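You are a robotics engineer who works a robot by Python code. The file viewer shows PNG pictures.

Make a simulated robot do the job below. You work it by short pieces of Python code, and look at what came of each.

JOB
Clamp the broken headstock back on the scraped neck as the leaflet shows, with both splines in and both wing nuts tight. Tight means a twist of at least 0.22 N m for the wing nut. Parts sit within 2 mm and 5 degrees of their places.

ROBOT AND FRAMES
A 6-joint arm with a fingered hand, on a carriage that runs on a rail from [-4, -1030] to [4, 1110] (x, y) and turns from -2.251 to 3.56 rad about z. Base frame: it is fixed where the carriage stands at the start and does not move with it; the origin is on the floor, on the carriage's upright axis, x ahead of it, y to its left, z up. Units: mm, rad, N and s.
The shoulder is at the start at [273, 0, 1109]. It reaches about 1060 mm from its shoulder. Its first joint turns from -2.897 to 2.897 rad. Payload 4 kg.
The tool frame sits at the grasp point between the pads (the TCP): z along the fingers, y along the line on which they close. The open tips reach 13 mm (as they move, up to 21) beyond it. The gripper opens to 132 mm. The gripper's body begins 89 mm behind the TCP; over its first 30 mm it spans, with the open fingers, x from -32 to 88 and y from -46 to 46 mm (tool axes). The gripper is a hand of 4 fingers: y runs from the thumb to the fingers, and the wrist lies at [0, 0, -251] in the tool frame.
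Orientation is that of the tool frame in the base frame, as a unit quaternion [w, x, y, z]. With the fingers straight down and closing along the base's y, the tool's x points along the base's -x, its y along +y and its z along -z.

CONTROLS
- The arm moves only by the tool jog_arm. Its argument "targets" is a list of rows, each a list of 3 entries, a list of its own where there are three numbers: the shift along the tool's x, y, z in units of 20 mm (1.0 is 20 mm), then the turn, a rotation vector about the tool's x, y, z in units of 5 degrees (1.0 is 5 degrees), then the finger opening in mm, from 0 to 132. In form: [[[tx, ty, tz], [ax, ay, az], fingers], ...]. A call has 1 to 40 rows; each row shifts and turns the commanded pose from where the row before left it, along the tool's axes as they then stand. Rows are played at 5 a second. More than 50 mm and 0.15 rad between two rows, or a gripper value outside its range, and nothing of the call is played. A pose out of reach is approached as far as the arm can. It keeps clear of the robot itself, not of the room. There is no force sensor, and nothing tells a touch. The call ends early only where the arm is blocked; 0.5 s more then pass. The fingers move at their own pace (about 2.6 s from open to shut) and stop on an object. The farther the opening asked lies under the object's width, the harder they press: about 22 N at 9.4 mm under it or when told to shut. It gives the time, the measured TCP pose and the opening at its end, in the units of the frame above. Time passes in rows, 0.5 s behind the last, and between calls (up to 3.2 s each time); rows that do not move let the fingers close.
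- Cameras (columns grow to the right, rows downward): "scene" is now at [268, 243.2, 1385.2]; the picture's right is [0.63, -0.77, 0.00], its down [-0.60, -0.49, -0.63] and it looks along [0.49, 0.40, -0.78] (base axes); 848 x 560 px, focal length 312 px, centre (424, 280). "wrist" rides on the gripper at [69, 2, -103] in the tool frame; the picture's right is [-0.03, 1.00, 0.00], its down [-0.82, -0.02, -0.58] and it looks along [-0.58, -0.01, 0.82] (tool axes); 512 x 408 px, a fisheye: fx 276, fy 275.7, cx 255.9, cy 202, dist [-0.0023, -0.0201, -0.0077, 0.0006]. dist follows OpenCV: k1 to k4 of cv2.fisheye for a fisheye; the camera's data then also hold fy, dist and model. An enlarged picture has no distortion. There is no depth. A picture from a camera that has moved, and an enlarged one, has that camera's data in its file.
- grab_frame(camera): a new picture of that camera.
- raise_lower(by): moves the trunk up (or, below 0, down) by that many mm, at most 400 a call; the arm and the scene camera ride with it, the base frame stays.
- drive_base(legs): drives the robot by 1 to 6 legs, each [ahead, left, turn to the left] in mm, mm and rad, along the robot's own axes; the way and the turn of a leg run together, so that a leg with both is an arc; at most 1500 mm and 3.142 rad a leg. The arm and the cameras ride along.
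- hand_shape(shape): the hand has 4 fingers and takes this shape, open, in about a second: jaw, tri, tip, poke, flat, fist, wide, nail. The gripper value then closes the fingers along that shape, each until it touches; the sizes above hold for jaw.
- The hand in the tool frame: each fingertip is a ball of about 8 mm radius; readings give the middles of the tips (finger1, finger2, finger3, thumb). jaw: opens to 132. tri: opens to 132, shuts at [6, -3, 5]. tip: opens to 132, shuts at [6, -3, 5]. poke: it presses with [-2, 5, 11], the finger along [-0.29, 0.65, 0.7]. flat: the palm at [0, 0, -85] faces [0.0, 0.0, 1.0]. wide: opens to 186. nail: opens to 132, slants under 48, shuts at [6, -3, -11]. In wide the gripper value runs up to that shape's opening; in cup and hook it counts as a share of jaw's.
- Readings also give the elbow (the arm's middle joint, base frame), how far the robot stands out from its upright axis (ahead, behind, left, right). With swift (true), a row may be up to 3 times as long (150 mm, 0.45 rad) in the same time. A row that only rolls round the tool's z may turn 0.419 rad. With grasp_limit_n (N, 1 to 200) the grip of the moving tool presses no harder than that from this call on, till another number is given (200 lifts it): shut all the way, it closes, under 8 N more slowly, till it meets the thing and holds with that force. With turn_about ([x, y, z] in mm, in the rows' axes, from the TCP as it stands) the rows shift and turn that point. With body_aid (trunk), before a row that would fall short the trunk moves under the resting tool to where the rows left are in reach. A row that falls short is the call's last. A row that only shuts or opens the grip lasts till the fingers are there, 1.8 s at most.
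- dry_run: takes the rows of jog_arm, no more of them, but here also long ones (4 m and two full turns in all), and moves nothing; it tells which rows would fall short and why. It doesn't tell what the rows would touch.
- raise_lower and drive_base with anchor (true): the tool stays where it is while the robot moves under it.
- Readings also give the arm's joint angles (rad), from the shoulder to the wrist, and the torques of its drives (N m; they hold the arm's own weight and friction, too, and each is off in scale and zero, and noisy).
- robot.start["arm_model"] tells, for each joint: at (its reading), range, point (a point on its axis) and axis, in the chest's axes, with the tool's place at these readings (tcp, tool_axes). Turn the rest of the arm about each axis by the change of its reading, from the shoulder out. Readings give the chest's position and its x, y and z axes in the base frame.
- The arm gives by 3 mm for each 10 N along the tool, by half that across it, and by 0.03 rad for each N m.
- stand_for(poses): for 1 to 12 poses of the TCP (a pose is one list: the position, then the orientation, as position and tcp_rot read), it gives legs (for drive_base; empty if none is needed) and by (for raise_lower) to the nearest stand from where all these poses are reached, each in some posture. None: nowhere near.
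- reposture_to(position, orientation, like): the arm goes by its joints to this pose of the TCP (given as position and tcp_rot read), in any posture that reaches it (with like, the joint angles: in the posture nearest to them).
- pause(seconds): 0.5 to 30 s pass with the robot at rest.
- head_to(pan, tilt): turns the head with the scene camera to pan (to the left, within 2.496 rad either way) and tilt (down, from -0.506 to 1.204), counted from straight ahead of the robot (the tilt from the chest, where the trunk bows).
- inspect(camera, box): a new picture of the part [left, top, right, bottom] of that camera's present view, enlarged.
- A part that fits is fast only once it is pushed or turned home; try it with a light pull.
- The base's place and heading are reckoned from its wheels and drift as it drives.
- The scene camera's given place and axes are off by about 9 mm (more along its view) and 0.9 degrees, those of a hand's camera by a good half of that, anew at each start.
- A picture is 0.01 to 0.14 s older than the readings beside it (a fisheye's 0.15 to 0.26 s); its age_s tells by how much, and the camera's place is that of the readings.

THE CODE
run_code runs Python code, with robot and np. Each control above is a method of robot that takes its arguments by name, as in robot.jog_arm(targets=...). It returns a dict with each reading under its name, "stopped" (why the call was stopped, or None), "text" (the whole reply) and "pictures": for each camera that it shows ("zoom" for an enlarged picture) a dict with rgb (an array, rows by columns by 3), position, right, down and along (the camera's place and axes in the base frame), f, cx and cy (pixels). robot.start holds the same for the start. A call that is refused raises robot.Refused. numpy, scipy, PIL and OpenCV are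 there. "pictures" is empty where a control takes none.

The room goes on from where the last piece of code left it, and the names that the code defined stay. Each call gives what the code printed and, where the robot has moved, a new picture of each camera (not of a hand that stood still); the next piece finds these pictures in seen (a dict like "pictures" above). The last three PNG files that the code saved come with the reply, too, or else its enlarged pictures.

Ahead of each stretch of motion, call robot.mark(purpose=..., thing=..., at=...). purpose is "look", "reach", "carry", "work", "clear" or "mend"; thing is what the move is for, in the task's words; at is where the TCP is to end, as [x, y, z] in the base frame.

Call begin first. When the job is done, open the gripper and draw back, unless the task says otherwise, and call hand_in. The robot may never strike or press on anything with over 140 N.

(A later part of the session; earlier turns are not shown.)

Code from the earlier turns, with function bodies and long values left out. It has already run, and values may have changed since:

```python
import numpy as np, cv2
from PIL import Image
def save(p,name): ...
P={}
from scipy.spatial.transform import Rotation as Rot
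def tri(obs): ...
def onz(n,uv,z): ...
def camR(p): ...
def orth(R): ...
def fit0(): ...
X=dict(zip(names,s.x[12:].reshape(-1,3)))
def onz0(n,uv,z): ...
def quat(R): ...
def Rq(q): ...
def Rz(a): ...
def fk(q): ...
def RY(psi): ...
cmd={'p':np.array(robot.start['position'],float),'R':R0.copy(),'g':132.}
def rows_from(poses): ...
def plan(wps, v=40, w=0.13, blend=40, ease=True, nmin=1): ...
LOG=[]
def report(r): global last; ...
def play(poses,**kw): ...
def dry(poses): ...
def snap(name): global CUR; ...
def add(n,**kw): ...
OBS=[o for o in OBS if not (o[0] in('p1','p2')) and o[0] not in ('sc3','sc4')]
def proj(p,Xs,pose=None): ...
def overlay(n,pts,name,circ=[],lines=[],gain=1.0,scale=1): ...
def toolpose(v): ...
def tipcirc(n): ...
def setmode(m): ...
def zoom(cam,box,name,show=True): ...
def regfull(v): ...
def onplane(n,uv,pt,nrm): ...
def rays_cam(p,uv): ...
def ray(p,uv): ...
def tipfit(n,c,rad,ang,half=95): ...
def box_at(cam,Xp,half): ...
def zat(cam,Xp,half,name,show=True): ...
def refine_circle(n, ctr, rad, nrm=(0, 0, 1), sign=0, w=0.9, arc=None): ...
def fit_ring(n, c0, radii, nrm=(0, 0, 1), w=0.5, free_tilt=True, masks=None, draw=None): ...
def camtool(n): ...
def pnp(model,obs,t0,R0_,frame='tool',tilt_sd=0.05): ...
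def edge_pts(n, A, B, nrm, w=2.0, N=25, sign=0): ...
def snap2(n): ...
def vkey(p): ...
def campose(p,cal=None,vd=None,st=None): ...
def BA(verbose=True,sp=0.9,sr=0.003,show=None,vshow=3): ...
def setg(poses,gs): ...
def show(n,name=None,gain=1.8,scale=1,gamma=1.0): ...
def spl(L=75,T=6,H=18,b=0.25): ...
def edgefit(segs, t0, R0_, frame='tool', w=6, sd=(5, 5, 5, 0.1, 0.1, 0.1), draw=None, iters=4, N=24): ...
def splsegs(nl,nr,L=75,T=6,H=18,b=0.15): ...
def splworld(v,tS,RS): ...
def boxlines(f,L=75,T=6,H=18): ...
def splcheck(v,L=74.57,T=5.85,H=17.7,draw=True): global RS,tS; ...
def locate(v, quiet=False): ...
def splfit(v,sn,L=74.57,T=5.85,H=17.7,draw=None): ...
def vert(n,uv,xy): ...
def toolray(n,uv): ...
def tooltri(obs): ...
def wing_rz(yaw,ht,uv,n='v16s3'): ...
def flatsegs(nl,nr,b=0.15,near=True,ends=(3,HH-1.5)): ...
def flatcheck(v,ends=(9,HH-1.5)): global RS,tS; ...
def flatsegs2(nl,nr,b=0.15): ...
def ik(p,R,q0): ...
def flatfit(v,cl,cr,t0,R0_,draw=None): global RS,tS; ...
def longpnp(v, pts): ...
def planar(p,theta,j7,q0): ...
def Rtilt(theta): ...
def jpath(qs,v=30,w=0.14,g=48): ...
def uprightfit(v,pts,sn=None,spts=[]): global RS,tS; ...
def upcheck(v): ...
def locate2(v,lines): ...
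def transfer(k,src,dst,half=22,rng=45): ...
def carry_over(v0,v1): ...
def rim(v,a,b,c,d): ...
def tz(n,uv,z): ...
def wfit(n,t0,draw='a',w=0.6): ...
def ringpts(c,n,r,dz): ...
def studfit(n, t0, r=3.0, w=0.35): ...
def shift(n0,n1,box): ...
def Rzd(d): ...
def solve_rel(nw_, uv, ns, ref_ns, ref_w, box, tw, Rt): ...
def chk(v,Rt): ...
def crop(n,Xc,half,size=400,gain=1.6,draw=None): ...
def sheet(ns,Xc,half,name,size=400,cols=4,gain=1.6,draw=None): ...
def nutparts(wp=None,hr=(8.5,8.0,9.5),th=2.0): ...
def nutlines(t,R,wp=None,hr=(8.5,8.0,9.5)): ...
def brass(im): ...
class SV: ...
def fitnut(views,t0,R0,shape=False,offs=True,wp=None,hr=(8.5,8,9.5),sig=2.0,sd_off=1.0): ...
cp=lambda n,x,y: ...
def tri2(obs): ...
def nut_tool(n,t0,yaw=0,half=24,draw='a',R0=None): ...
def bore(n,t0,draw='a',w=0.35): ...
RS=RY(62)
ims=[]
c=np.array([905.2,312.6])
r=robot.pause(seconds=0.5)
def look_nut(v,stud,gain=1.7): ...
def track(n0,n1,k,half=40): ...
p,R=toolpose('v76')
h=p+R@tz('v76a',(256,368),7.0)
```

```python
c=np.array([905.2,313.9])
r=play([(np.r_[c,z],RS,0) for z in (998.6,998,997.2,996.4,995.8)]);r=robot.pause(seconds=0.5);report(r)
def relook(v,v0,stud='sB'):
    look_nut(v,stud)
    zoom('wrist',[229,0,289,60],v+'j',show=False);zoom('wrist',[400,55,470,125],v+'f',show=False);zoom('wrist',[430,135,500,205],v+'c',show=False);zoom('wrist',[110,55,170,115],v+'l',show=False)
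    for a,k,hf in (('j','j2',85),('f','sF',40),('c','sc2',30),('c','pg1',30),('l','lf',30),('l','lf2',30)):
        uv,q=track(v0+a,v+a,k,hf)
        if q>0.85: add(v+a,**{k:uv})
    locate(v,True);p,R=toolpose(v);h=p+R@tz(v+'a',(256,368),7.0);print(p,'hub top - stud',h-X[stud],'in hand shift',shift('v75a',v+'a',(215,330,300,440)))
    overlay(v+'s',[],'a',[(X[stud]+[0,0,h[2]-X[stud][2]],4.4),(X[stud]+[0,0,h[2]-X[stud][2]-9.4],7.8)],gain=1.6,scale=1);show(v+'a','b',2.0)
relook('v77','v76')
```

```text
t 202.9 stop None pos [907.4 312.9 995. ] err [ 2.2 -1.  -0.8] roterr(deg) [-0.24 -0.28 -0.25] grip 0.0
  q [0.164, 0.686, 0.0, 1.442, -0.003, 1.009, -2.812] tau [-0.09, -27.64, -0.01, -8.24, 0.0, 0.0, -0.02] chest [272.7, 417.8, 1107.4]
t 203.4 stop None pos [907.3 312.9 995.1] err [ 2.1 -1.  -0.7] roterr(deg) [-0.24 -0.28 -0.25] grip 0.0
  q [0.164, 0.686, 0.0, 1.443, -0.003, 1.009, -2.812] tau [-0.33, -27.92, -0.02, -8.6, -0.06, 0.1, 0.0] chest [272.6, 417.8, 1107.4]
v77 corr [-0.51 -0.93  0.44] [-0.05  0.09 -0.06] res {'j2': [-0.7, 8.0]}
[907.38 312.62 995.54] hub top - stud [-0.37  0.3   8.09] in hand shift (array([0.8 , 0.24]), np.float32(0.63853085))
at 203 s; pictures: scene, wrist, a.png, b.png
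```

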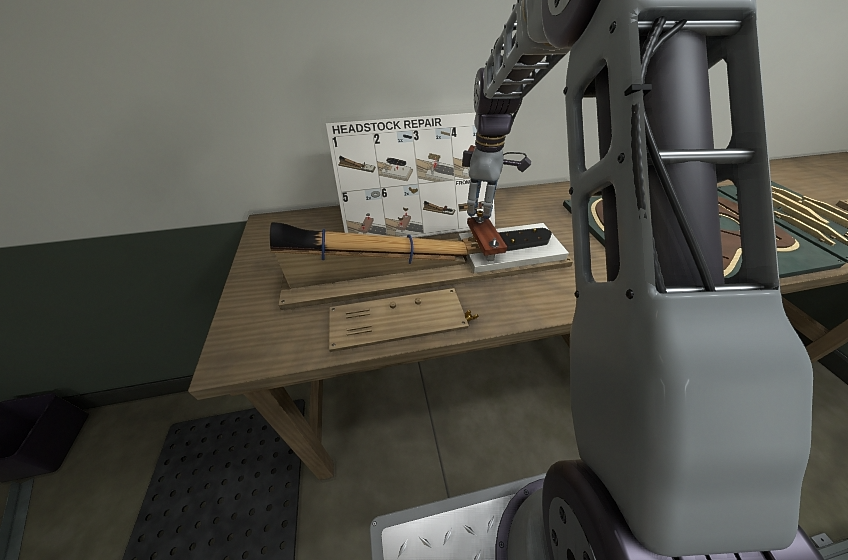

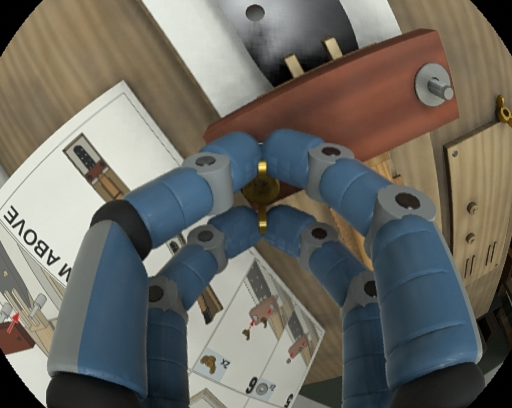

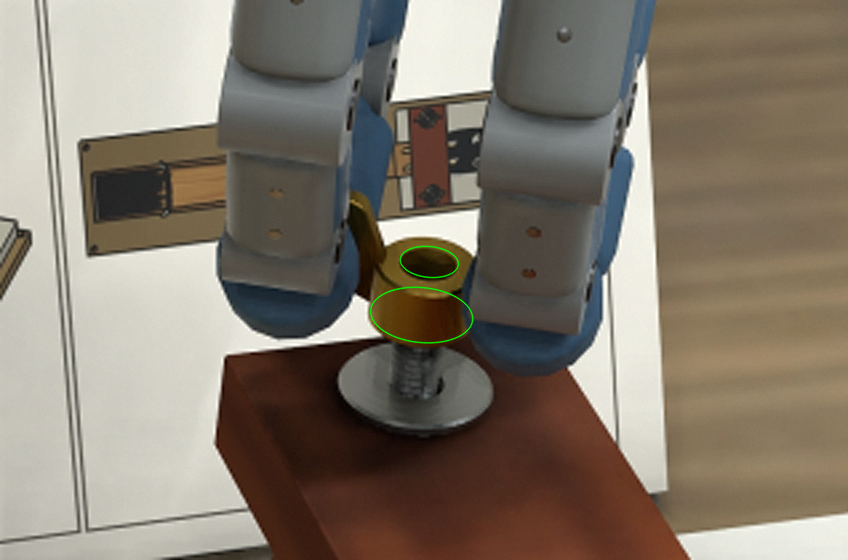

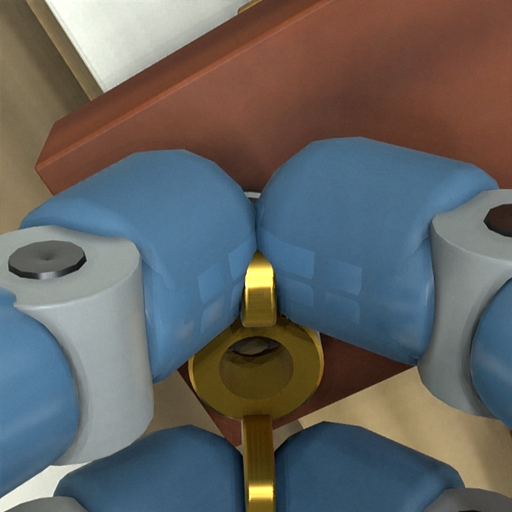

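```python
robot.mark(purpose='work',thing='wing nut',at=[906.5,311.7,984])
c=np.array([905.4,313.7])
r=play([(np.r_[c,z],RS,0) for z in (995.1,994.4,993.8)]);r=robot.pause(seconds=0.5);report(r)
relook('v78','v77');print(shift('v77s','v78s',(375,235,465,345)))
```

```text
t 204.1 stop None pos [906.  312.4 994.1] err [ 0.6 -1.3  0.3] roterr(deg) [-0.24 -0.28 -0.25] grip 0.0
  q [0.164, 0.688, 0.0, 1.445, -0.003, 1.004, -2.812] tau [-0.37, -27.96, -0.22, -8.37, -0.05, 0.03, 0.03] chest [272.6, 417.8, 1107.5]
t 204.6 stop None pos [906.  312.4 994.2] err [ 0.6 -1.3  0.4] roterr(deg) [-0.24 -0.28 -0.25] grip 0.0
  q [0.164, 0.688, 0.0, 1.445, -0.003, 1.004, -2.812] tau [-0.32, -27.91, -0.24, -8.81, -0.04, 0.08, 0.01] chest [272.6, 417.8, 1107.4]
v78 corr [ 0.67 -0.28 -0.63] [ 0.05  0.13 -0.01] res {'j2': [-0.7, 9.3]}
[907.26 312.77 993.57] hub top - stud [-0.39  0.22  6.12] in hand shift (array([-106.86, -175.23]), np.float32(0.4989375))
(array([-1.23, 11.8 ]), np.float32(0.9547413))
at 205 s; pictures: scene, wrist, a.png, b.png
```

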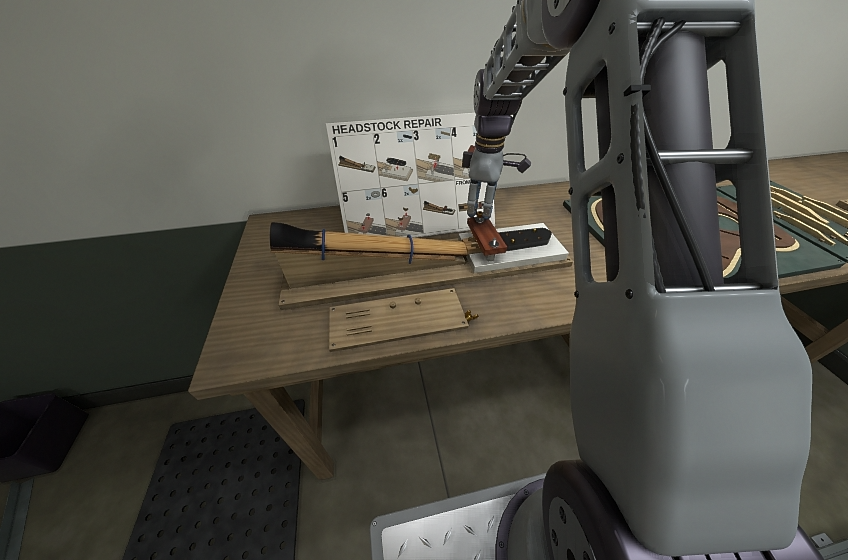

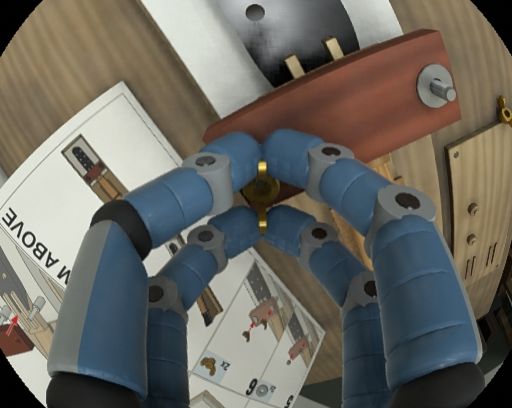

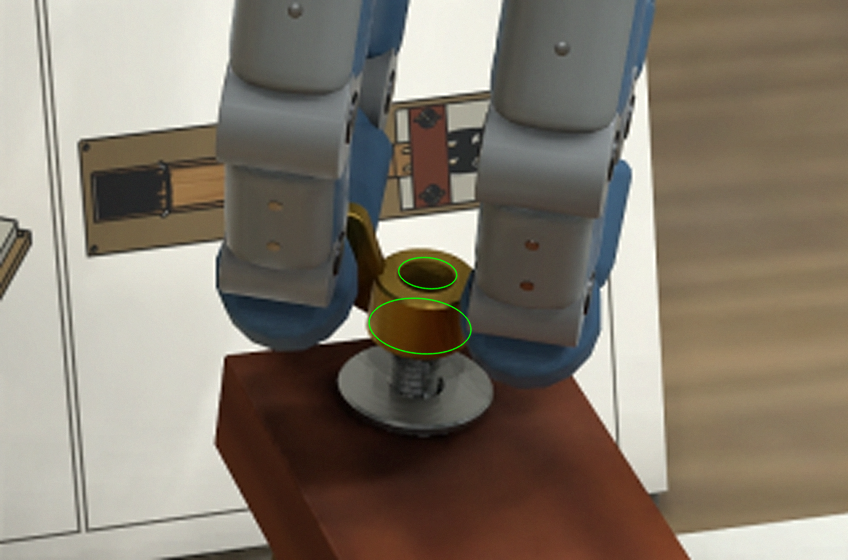

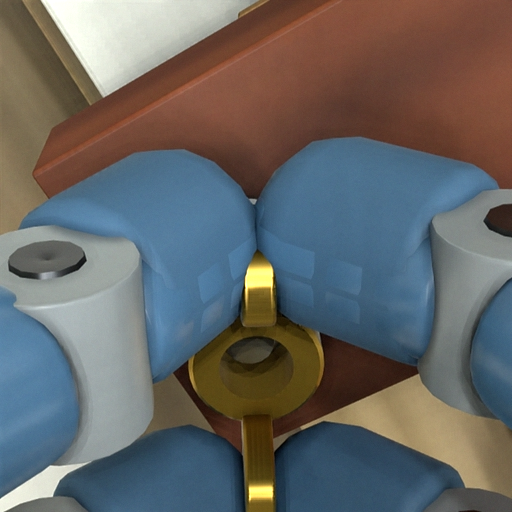

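```python
r=play([(np.r_[c,z],RS,0) for z in (993.1,992.4,991.8)]);r=robot.pause(seconds=0.5);report(r)
relook('v79','v78');print(shift('v78s','v79s',(375,247,465,357)))
```

```text
t 205.6 stop None pos [906.5 313.  991.8] err [ 1.1 -0.7  0. ] roterr(deg) [-0.24 -0.28 -0.25] grip 0.0
  q [0.162, 0.691, 0.0, 1.445, -0.003, 1.0, -2.812] tau [-1.62, -27.15, -0.05, -8.74, 0.22, 0.12, 0.05] chest [272.6, 417.7, 1107.5]
t 206.1 stop None pos [906.6 313.1 991.8] err [ 1.2 -0.6  0. ] roterr(deg) [-0.24 -0.28 -0.15] grip 0.0
  q [0.162, 0.691, 0.0, 1.445, -0.003, 1.0, -2.81] tau [-1.67, -27.58, -0.11, -8.44, 0.32, 0.16, 0.02] chest [272.6, 417.7, 1107.5]
v79 corr [ 0.44 -0.47 -0.58] [ 0.06  0.06 -0.01] res {'j2': [-0.6, 10.9]}
[907.62 313.28 991.22] hub top - stud [-0.05  0.52  3.78] in hand shift (array([-106.84, -175.18]), np.float32(0.49804085))
(array([-5.15, 12.41]), np.float32(0.98323226))
at 206 s; pictures: scene, wrist, a.png, b.png
```

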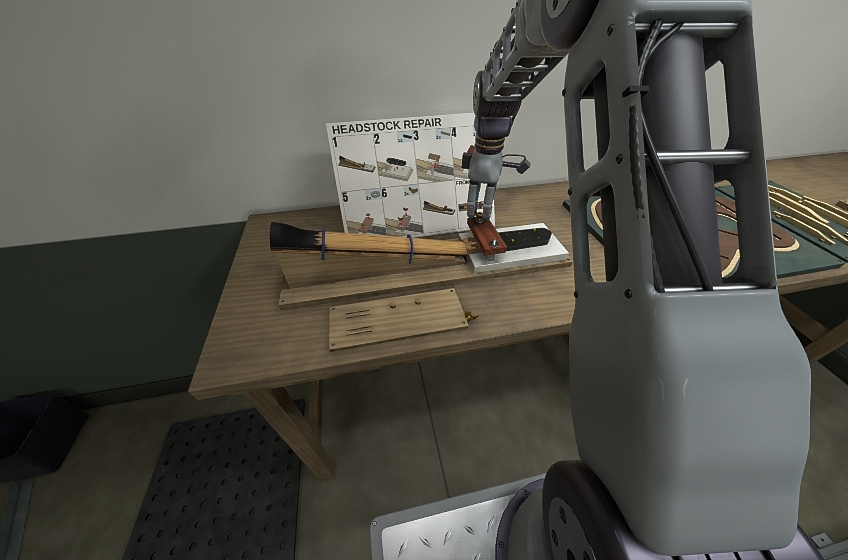

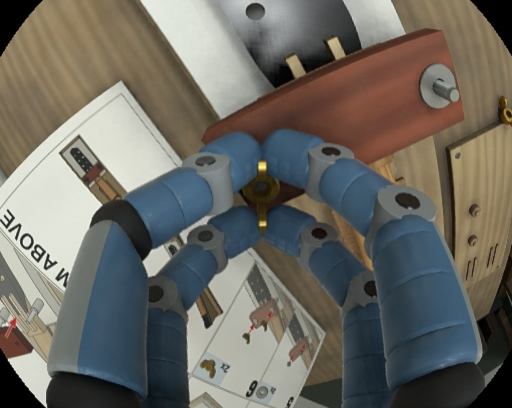

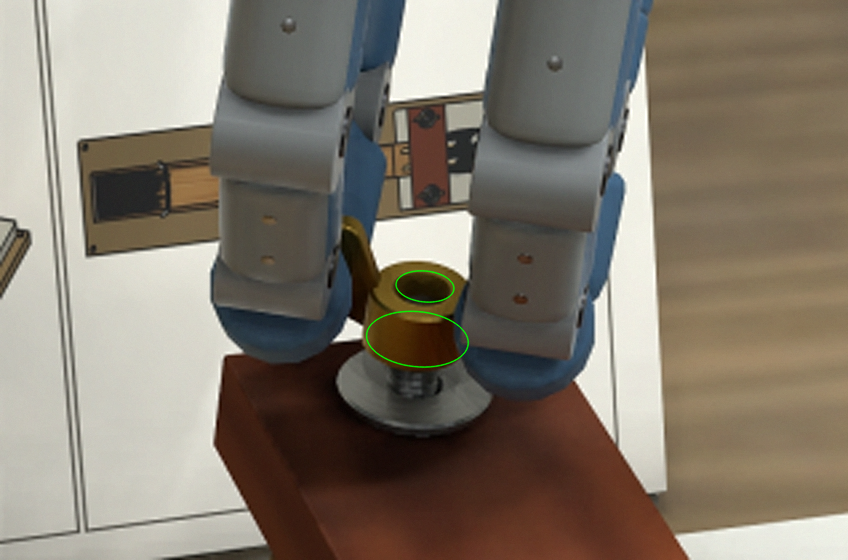

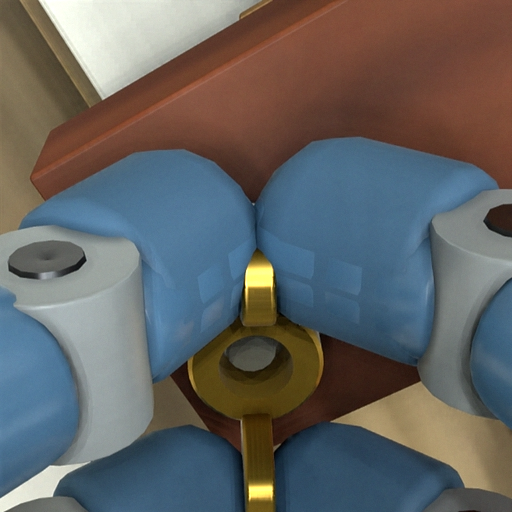

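```python
c=np.array([905.4,313.2])
r=play([(np.r_[c,z],RS,0) for z in (991.1,990.4,989.8)]);r=robot.pause(seconds=0.5);report(r)
relook('v80','v79');print(shift('v79s','v80s',(370,260,460,368)))
```

```text
t 207.0 stop None pos [906.7 312.9 988.9] err [ 1.3 -0.3 -0.9] roterr(deg) [-0.14 -0.22 -0.15] grip 0.0
  q [0.164, 0.695, 0.0, 1.447, -0.003, 0.995, -2.812] tau [-0.48, -28.41, -0.09, -8.58, -0.17, 0.42, 0.07] chest [272.8, 417.8, 1107.4]
t 207.5 stop None pos [906.7 312.9 988.9] err [ 1.3 -0.3 -0.9] roterr(deg) [-0.29 -0.18 -0.15] grip 0.0
  q [0.164, 0.695, 0.0, 1.445, -0.003, 0.997, -2.812] tau [0.06, -28.57, -0.02, -8.47, -0.08, 0.43, 0.03] chest [272.7, 417.8, 1107.4]
v80 corr [ 0.46 -1.11 -0.45] [ 0.09  0.08 -0.09] res {'j2': [-0.6, 12.1]}
[907.74 312.44 988.45] hub top - stud [ 0.1  -0.23  1.01] in hand shift (array([-107.86, -174.93]), np.float32(0.49573144))
(array([ 3.1 , 14.99]), np.float32(0.8481459))
at 207 s; pictures: scene, wrist, a.png, b.png
```

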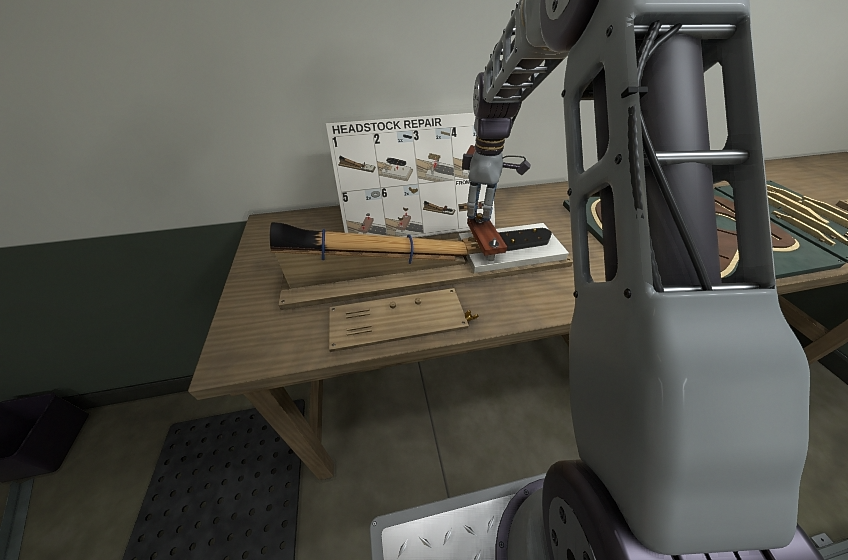

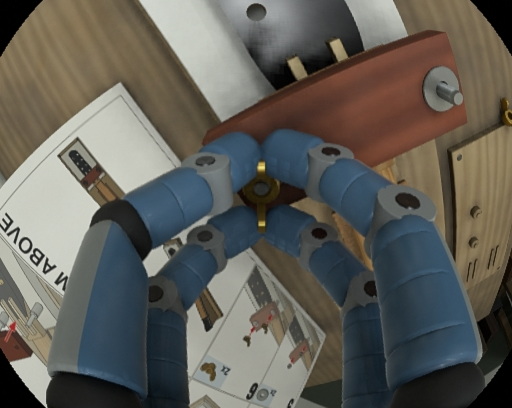

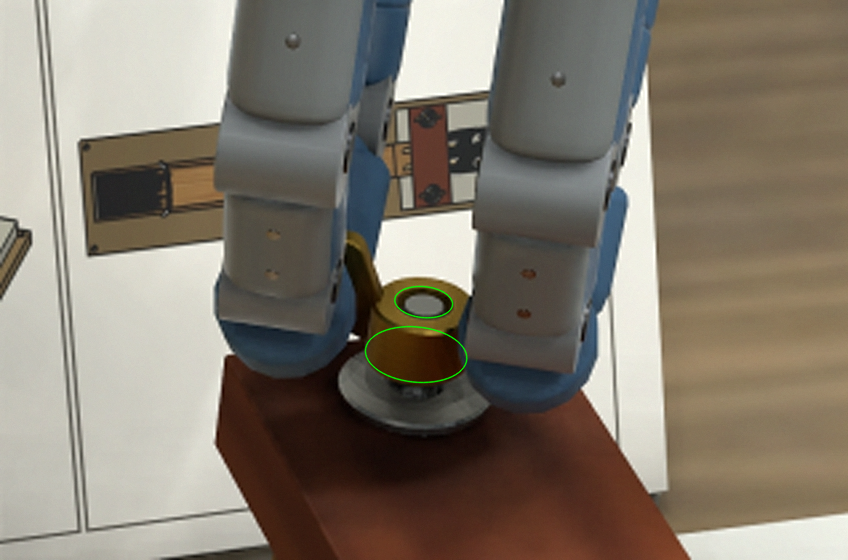

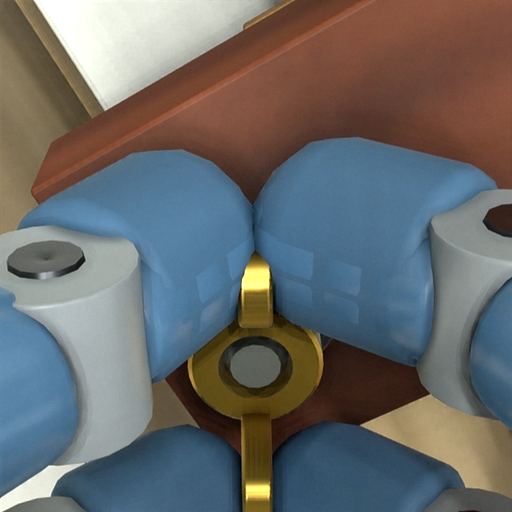

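```python
c=np.array([905.5,313.3])
r=play([(np.r_[c,z],RS,0) for z in (989.1,988.3,987.6)]);r=robot.pause(seconds=0.5);report(r)
relook('v81','v80');print(shift('v80s','v81s',(370,275,460,383)),shift('v80s','v81s',(225,170,340,330)))
```

```text
t 208.2 stop None pos [906.8 313.  988.6] err [ 1.3 -0.3  1. ] roterr(deg) [-0.29 -0.18 -0.15] grip 0.0
  q [0.162, 0.696, 0.0, 1.445, -0.005, 0.995, -2.81] tau [-1.54, -24.98, -0.08, -6.89, 0.26, 0.01, 0.04] chest [272.5, 417.7, 1107.5]
t 208.7 stop None pos [906.8 313.1 988.5] err [ 1.3 -0.2  0.9] roterr(deg) [-0.33 -0.33 -0.15] grip 0.0
  q [0.162, 0.696, 0.0, 1.445, -0.005, 0.995, -2.81] tau [-1.44, -25.19, -0.13, -7.13, 0.36, 0.06, 0.03] chest [272.5, 417.7, 1107.5]
v81 corr [ 0.69 -1.09 -0.37] [ 0.09  0.08 -0.09] res {'j2': [-0.5, 12.4]}
[908.08 312.67 988.13] hub top - stud [ 0.2  -0.13  0.69] in hand shift (array([-107.57, -174.91]), np.float32(0.49556717))
(array([-1.8 ,  0.49]), np.float32(0.9885743)) (array([-3.37,  2.95]), np.float32(0.95665354))
at 209 s; pictures: scene, wrist, a.png, b.png
```

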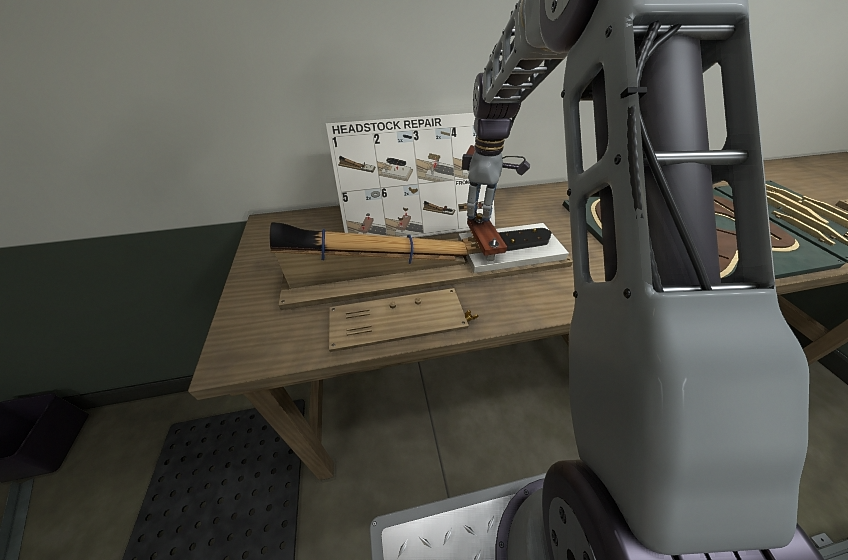

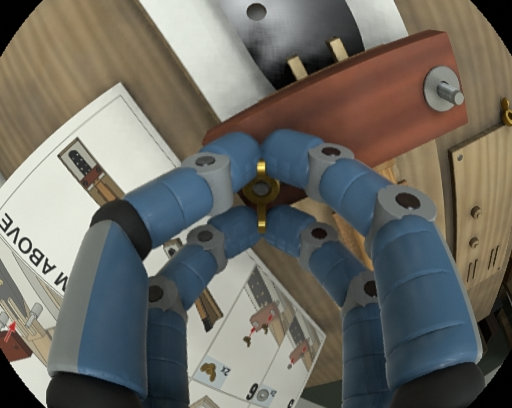

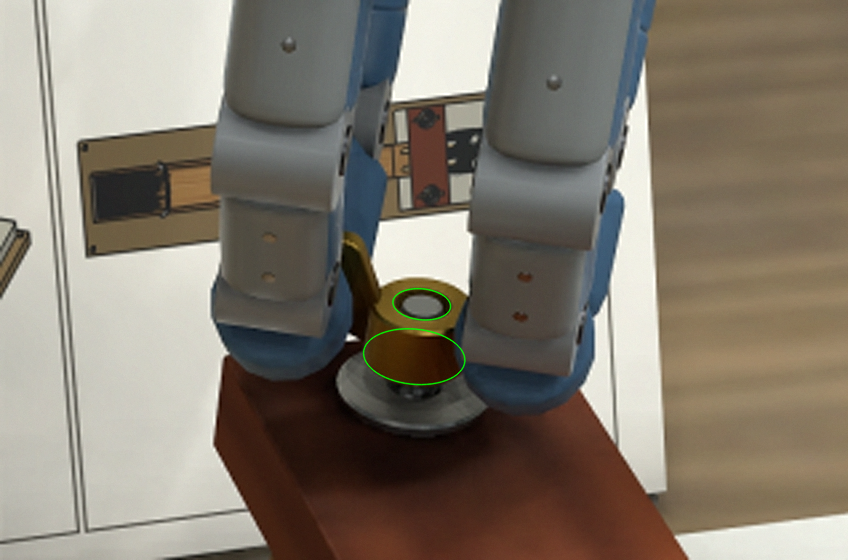

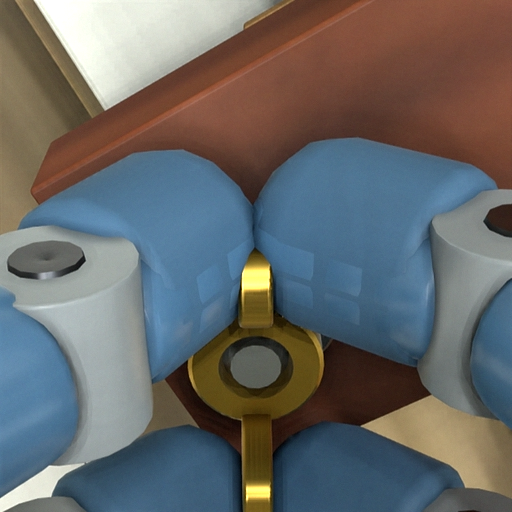

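```python
def psi_of(R): return np.degrees(np.arctan2(-R[1,0],-R[0,0]))
PSI=62.0
def turn_poses(dpsi,dz,n,g,piv=(0,0),ease=True,dxy=(0,0)):
    wt=np.ones(n)
    if ease and n>=4: wt[0]=wt[-1]=0.5
    u=np.cumsum(wt)/wt.sum();pv=np.r_[piv,0];c0=cmd['p']+cmd['R']@pv;out=[]
    for a in u:
        R=Rzd(dpsi*a)@cmd['R'];out.append((c0+np.r_[np.array(dxy)*a,dz*a]-R@pv,R,g))
    return out
ps=turn_poses(-180,-0.5,11,0,piv=(0.6,0.3),dxy=(0,-0.3))
try: dry(ps)
except Exception as e: print('ERR',e)
```

```text
11 rows: every row is in reach
fingertips at the last pose, as now bent (base frame): [[919.0, 324.0, 982.0], [902.0, 292.0, 982.0], [890.0, 299.0, 982.0], [908.0, 330.0, 982.0]]
at 209 s; pictures: scene, wrist
```

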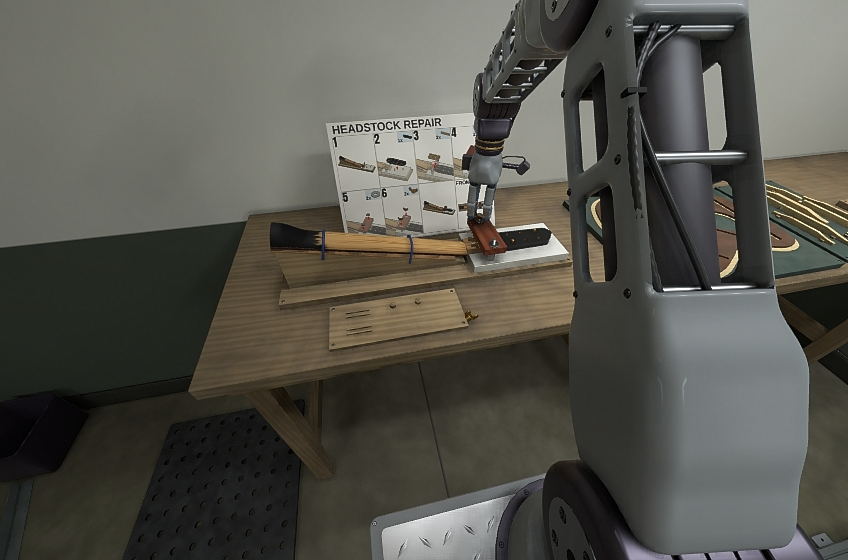

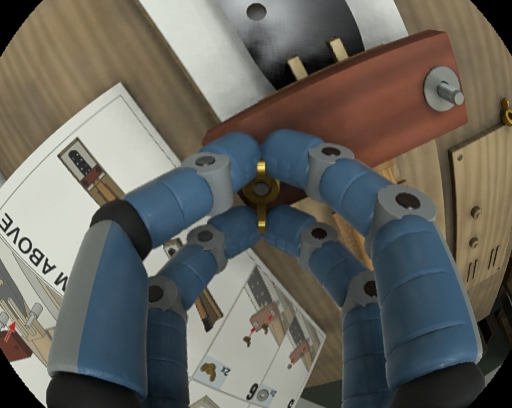

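```python
r=play(ps);PSI-=180
snap2('v82');zoom('wrist',[226,152,296,222],'v82b',show=False);zat('scene',X['sB']+[0,0,6],12,'v82s',show=False)
show('v82b','b',2.0);show('v82s','a',1.6);print(r['fingertips'])
```

```text
t 211.3 stop None pos [904.5 310.2 989.1] err [ 0.09 -2.02  2.  ] roterr(deg) [-0.04 -0.16 -0.41] grip 0.0
  q [0.168, 0.693, 0.0, 1.452, 0.0, 0.993, 0.328] tau [-2.38, -27.06, -0.18, -6.74, 0.72, 0.79, 0.06] chest [272.7, 417.6, 1107.4]
[[18.6, 7.4, 4.8], [-18.5, 7.6, 4.5], [-18.8, -6.1, 4.8], [18.1, -5.7, 5.1]]
at 211 s; pictures: scene, wrist, b.png, a.png
```

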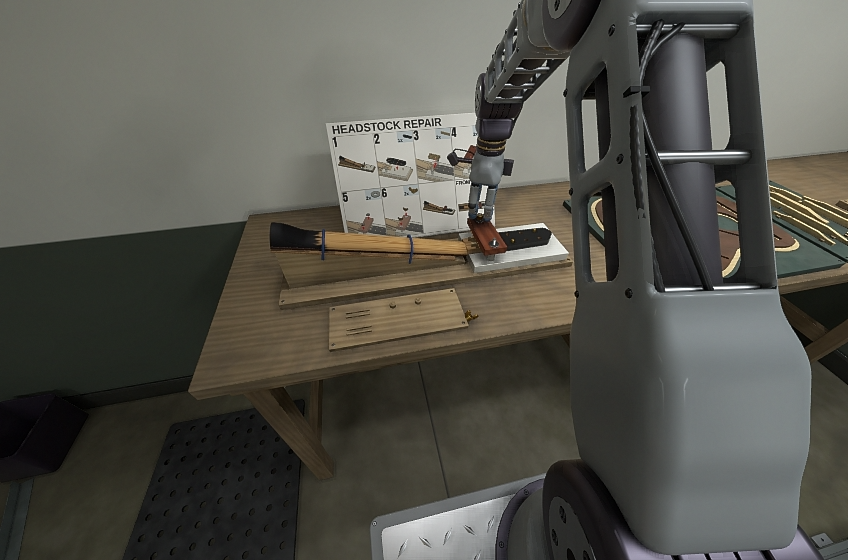

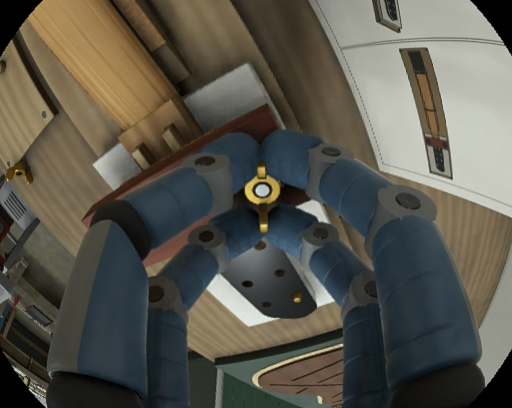

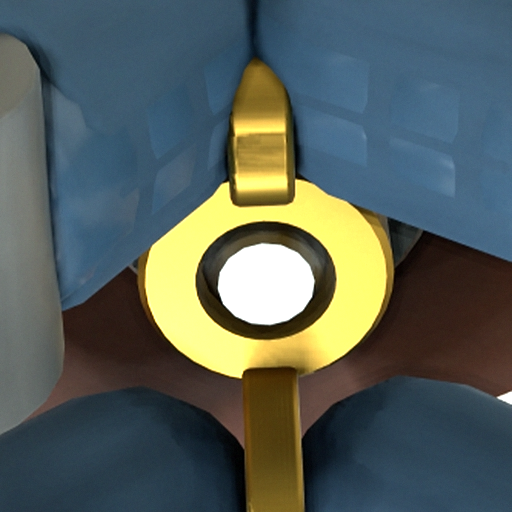

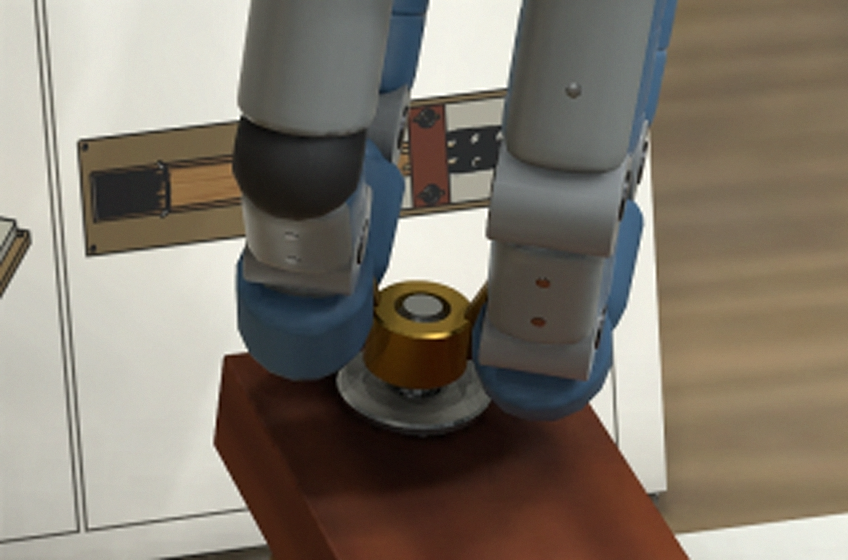

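```python
def jac(q):
    q=np.array(q,float);p0,R0=fk(q)[:2];J=[]
    for i in range(7):
        d=np.zeros(7);d[i]=1e-4;p1,R1=fk(q+d)[:2];J.append(np.r_[(p1-p0)/1e-4/1000,Rot.from_matrix(R1@R0.T).as_rotvec()/1e-4])
    return np.array(J).T
TAU0=np.array([-0.12,-27.9,-0.1,-8.55,-0.05,0.05,0.01])
def force(r,tau0=None):
    J=jac(r['joint angles']);dt=np.array(r['joint torques'])-(TAU0 if tau0 is None else tau0);sd=np.array([.15,.3,.1,.2,.05,.05,.03])
    A=J.T[:,[0,1,2,5]];x=np.linalg.lstsq(A/sd[:,None],dt/sd,rcond=None)[0];return x
for l in LOG[-9:]: print(l['t'],force(l).round(2))
def gauge(n,uv):
    # height of the hub top over the stud top, from the wrist zoom
    v=P[n]['view'];p,R=toolpose(v);t=tz(n,uv,7.5)
    a=refine_circle(n,p+R@t,3.0,w=0.6);b=refine_circle(n,p+R@t,4.4,w=0.6)
    ts=tz(n,a[0],7.5);tb=tz(n,b[0],7.5);cam=camtool(n)[0];k=(cam[0]-ts[0])/(7.5-cam[2])
    zt=cam[2]+(7.5-cam[2])*4.4/b[1]
    print('stud',ts.round(2),round(a[1],2),'hole',tb.round(2),round(b[1],2),'hub top over stud top',round((ts[0]-tb[0])/k,2),'hub z_tool',round(zt,1));return (ts[0]-tb[0])/k
gauge('v82b',(266,281));gauge('v81a',(256,366));gauge('v80a',(256,366))
```

```text
204.1 [ 0.06  0.19 -0.16 -0.01]
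204.6 [-0.03  0.19  0.34  0.01]
205.6 [ 0.15  1.81 -0.42 -0.  ]
206.1 [-0.05  2.13 -0.2   0.01]
207.0 [-1.4   0.23  1.37 -0.02]
207.5 [-1.51  0.03  1.44 -0.02]
208.2 [ 0.44  1.79 -4.76 -0.  ]
208.7 [ 0.3   1.96 -4.19 -0.01]
211.3 [-2.36  4.02 -1.07 -0.05]
stud [0.71 1.17 7.5 ] 2.99 hole [0.94 1.16 7.5 ] 4.4 hub top over stud top -0.35 hub z_tool 7.5
stud [1.4  0.72 7.5 ] 2.97 hole [1.25 0.74 7.5 ] 4.38 hub top over stud top 0.24 hub z_tool 8.0
stud [1.24 0.53 7.5 ] 2.96 hole [1.06 0.53 7.5 ] 4.37 hub top over stud top 0.29 hub z_tool 8.3
at 211 s; pictures: none, as the robot has not moved
```

```python
CB=np.array([905.25,311.95])
Re=RY(-266);pe=np.r_[CB,0]-Re@np.array([0.9,0,0]);ps=turn_poses(-148,0.1,8,0,piv=(0.9,0));d=pe[:2]-ps[-1][0][:2]
ps=turn_poses(-148,0.1,8,0,piv=(0.9,0),dxy=d);r=play(ps);PSI-=148;print(force(r).round(2))
snap2('v83');zoom('wrist',[226,152,296,222],'v83b',show=False);gauge('v83b',(262,281))
sv=dict(cmd);ps=[(cmd['p'],cmd['R'],40)];cmd['g']=40
ps+=turn_poses(180,0,9,40,dxy=CB-cmd['p'][:2]);cmd.update(sv);r=play(ps);PSI+=180;print(force(r).round(2),cmd['p'])
snap2('v84');zoom('wrist',[196,128,326,258],'v84a',show=False);zat('scene',X['sB']+[0,0,6],12,'v84s',show=False)
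show('v83b','c',1.8);show('v84a','b',1.8);show('v84s','a',1.6)
```

```text
t 213.4 stop None pos [906.4 312.7 988.1] err [ 1.21 -0.15  0.9 ] roterr(deg) [-0.08 -0.08 -0.03] grip 0.0
  q [0.164, 0.696, 0.0, 1.447, -0.003, 0.995, 2.911] tau [1.8, -27.56, -0.05, -9.0, -0.77, 0.05, 0.07] chest [272.7, 417.9, 1107.4]
[-0.4  -3.2   0.11 -0.04]
stud [0.83 0.73 7.5 ] 3.0 hole [1.47 0.7  7.5 ] 4.32 hub top over stud top -1.0 hub z_tool 9.4
t 217.1 stop None pos [906.7 311.5 986.5] err [ 1.45 -0.45 -0.7 ] roterr(deg) [-0.07 -0.25  0.13] grip 41.1
  q [0.166, 0.695, 0.0, 1.449, -0.002, 0.993, -0.237] tau [0.31, -27.44, -0.07, -8.52, -0.02, 0.13, 0.04] chest [272.7, 417.8, 1107.4]
[-0.3  -0.25 -0.33 -0.05] [905.25 311.95 987.2 ]
at 217 s; pictures: scene, wrist, c.png, b.png, a.png
```

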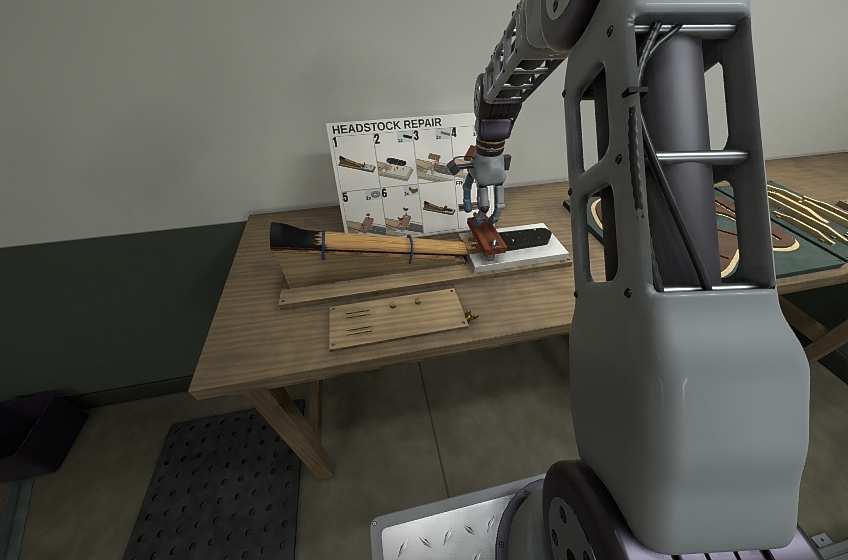

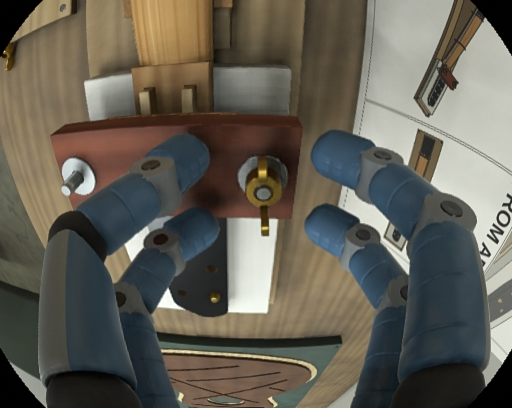

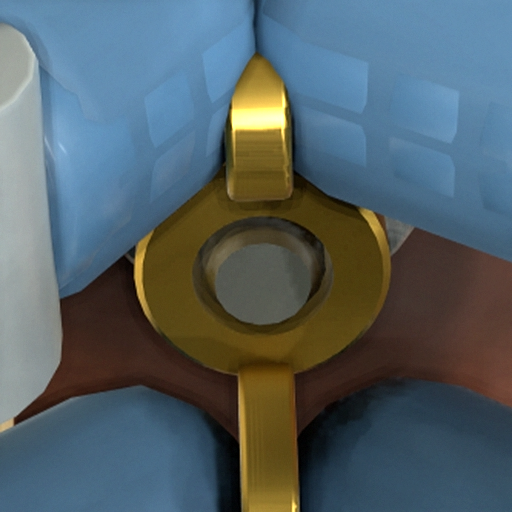

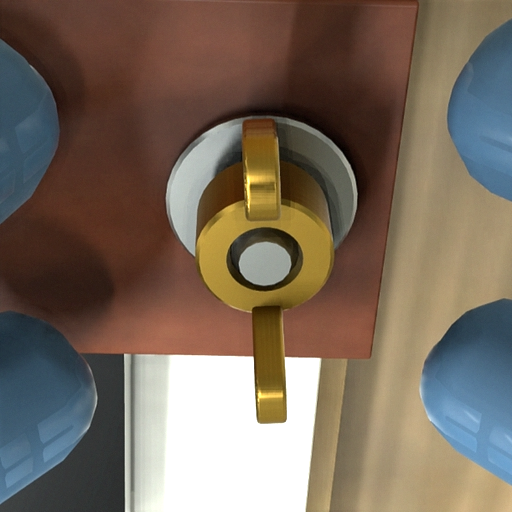

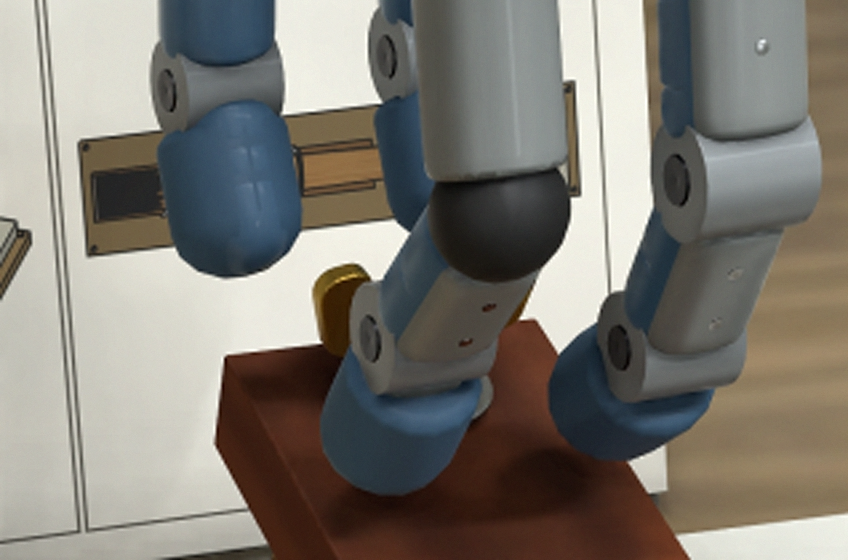

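```python
zoom('wrist',[226,147,296,217],'v84b',show=False);zoom('wrist',[40,140,120,220],'v84f',show=False)
p,R=toolpose('v84')
uvs=refine_circle('v84a',p+R@tz('v84a',(265,263),6),3.0,w=0.6)[0];add('v84a',sB=uvs)
print(tz('v84a',uvs,6.0))
show('v84b','a',1.8,2);show('v84f','b',1.5)
```

```text
[-0.52  1.38  6.  ]
at 217 s; pictures: a.png, b.png
```

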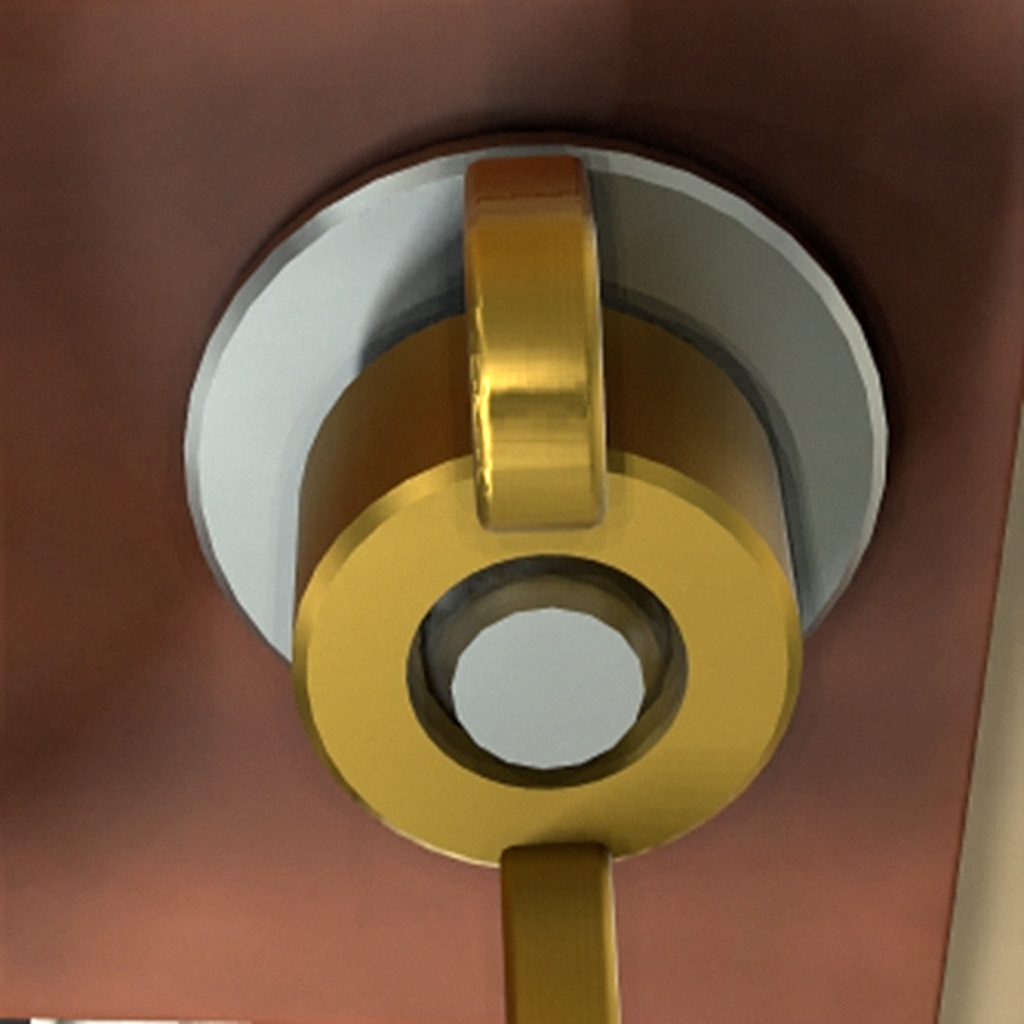

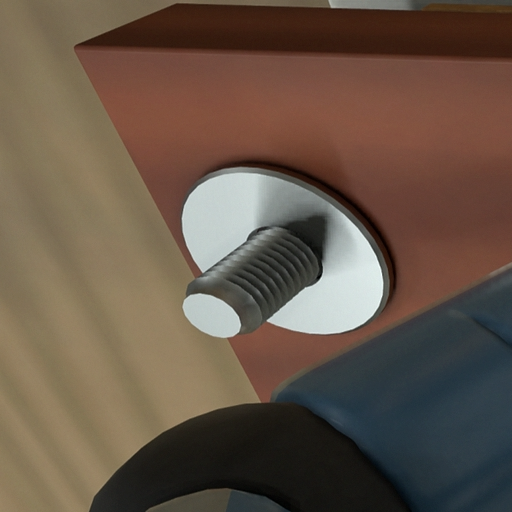

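```python
CB=np.array([905.9,311.9])
BACK=np.array([0.5,2,6,16,36,59,82,105,128,150,168,177,180.])
def stroke(C,z0,z1,psi0,dpsi=-180,back=True,n=9,gopen=36,hold=2):
    # optional open + wind back to psi0, grip, turn clockwise by dpsi
    ps=[];p0=cmd['p'].copy();tgt=np.r_[C,z0]
    if back:
        for i,a in enumerate(BACK): ps.append((p0+(tgt-p0)*a/180,RY(psi0-180+a),gopen if i<11 else 0))
        ps+=[(tgt,RY(psi0-0.3*(i+1)),0) for i in range(hold)]
    else:
        ps+=[(p0+(tgt-p0)*u,RY(psi0-0.6*u),0) for u in (0.4,0.8,0.95,1)]
    wt=np.ones(n);wt[0]=0.4;wt[-1]=0.5;u=np.cumsum(wt)/wt.sum()
    ps+=[(np.r_[C,z0+(z1-z0)*a],RY(psi0-0.6+(dpsi+0.6)*a),0) for a in u]
    return ps
def gauge_now(v,show_=False):
    snap2(v);zoom('wrist',[226,152,296,222],v+'b',show=False);p,R=toolpose(v)
    g=gauge(v+'b',(262,283))
    if show_: show(v+'b','c',1.8)
    return g
zc=987.3
for i in range(3):
    r=play(stroke(CB,zc,zc-0.62,-86,back=i>0));zc-=0.62;F=force(r);print('F',F.round(2),r['fingertips'])
    gauge_now('v85_%d'%i,True)
    if abs(r['joint torques'][6])>0.15 or np.abs(F[:3]).max()>9 or r['stopped']: break
zat('scene',X['sB']+[0,0,6],12,'v85s',show=False);show('v85s','a',1.6)
```

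```text
t 220.1 stop None pos [906.1 312.9 987.2] err [0.2  1.   0.52] roterr(deg) [-0.09  0.24 -0.19] grip 0.1
  q [0.168, 0.698, 0.0, 1.447, -0.002, 0.997, 2.909] tau [0.3, -28.2, -0.09, -8.82, -0.31, -0.3, 0.01] chest [272.6, 417.8, 1107.5]
F [ 1.14 -1.14 -0.19  0.02] [[17.9, 5.9, 6.2], [-18.0, 7.5, 7.5], [-17.9, -5.0, 6.7], [19.1, -8.2, 6.6]]
stud [-0.12 -0.38  7.5 ] 3.33 hole [0.22 0.81 7.5 ] 4.59 hub top over stud top -0.52 hub z_tool 3.4
t 225.3 stop None pos [906.6 311.7 986.2] err [ 0.7  -0.2   0.14] roterr(deg) [-0.24 -0.09 -0.19] grip 0.1
  q [0.166, 0.698, 0.0, 1.447, -0.005, 0.991, 2.913] tau [1.5, -27.48, -0.14, -8.78, -0.68, 0.21, 0.08] chest [272.7, 417.9, 1107.4]
F [-0.94 -2.66  0.15 -0.05] [[17.4, 9.4, 5.6], [-17.6, 1.4, 3.2], [-17.7, -9.1, 5.9], [18.5, -2.0, 3.7]]
stud [-0.36  0.14  7.5 ] 3.45 hole [0.5  0.76 7.5 ] 4.46 hub top over stud top -1.32 hub z_tool 6.2
t 230.5 stop None pos [904.  316.1 983.8] err [-1.9   4.2  -1.64] roterr(deg) [ 0.16  0.01 -0.35] grip 0.1
  q [0.164, 0.7, 0.0, 1.452, 0.003, 0.991, 2.909] tau [7.2, -29.06, -0.25, -10.85, -2.29, -0.85, 0.09] chest [272.6, 418.3, 1107.4]
F [  1.79 -11.55   1.54  -0.09] [[18.0, 12.5, 4.1], [-18.2, 5.8, 3.5], [-17.0, -4.6, 5.0], [18.5, -2.0, 3.7]]
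stud [1.71 0.51 7.5 ] 3.19 hole [0.6  0.45 7.5 ] 4.01 hub top over stud top 1.76 hub z_tool 17.2
at 231 s; pictures: scene, wrist, c.png, a.png
```

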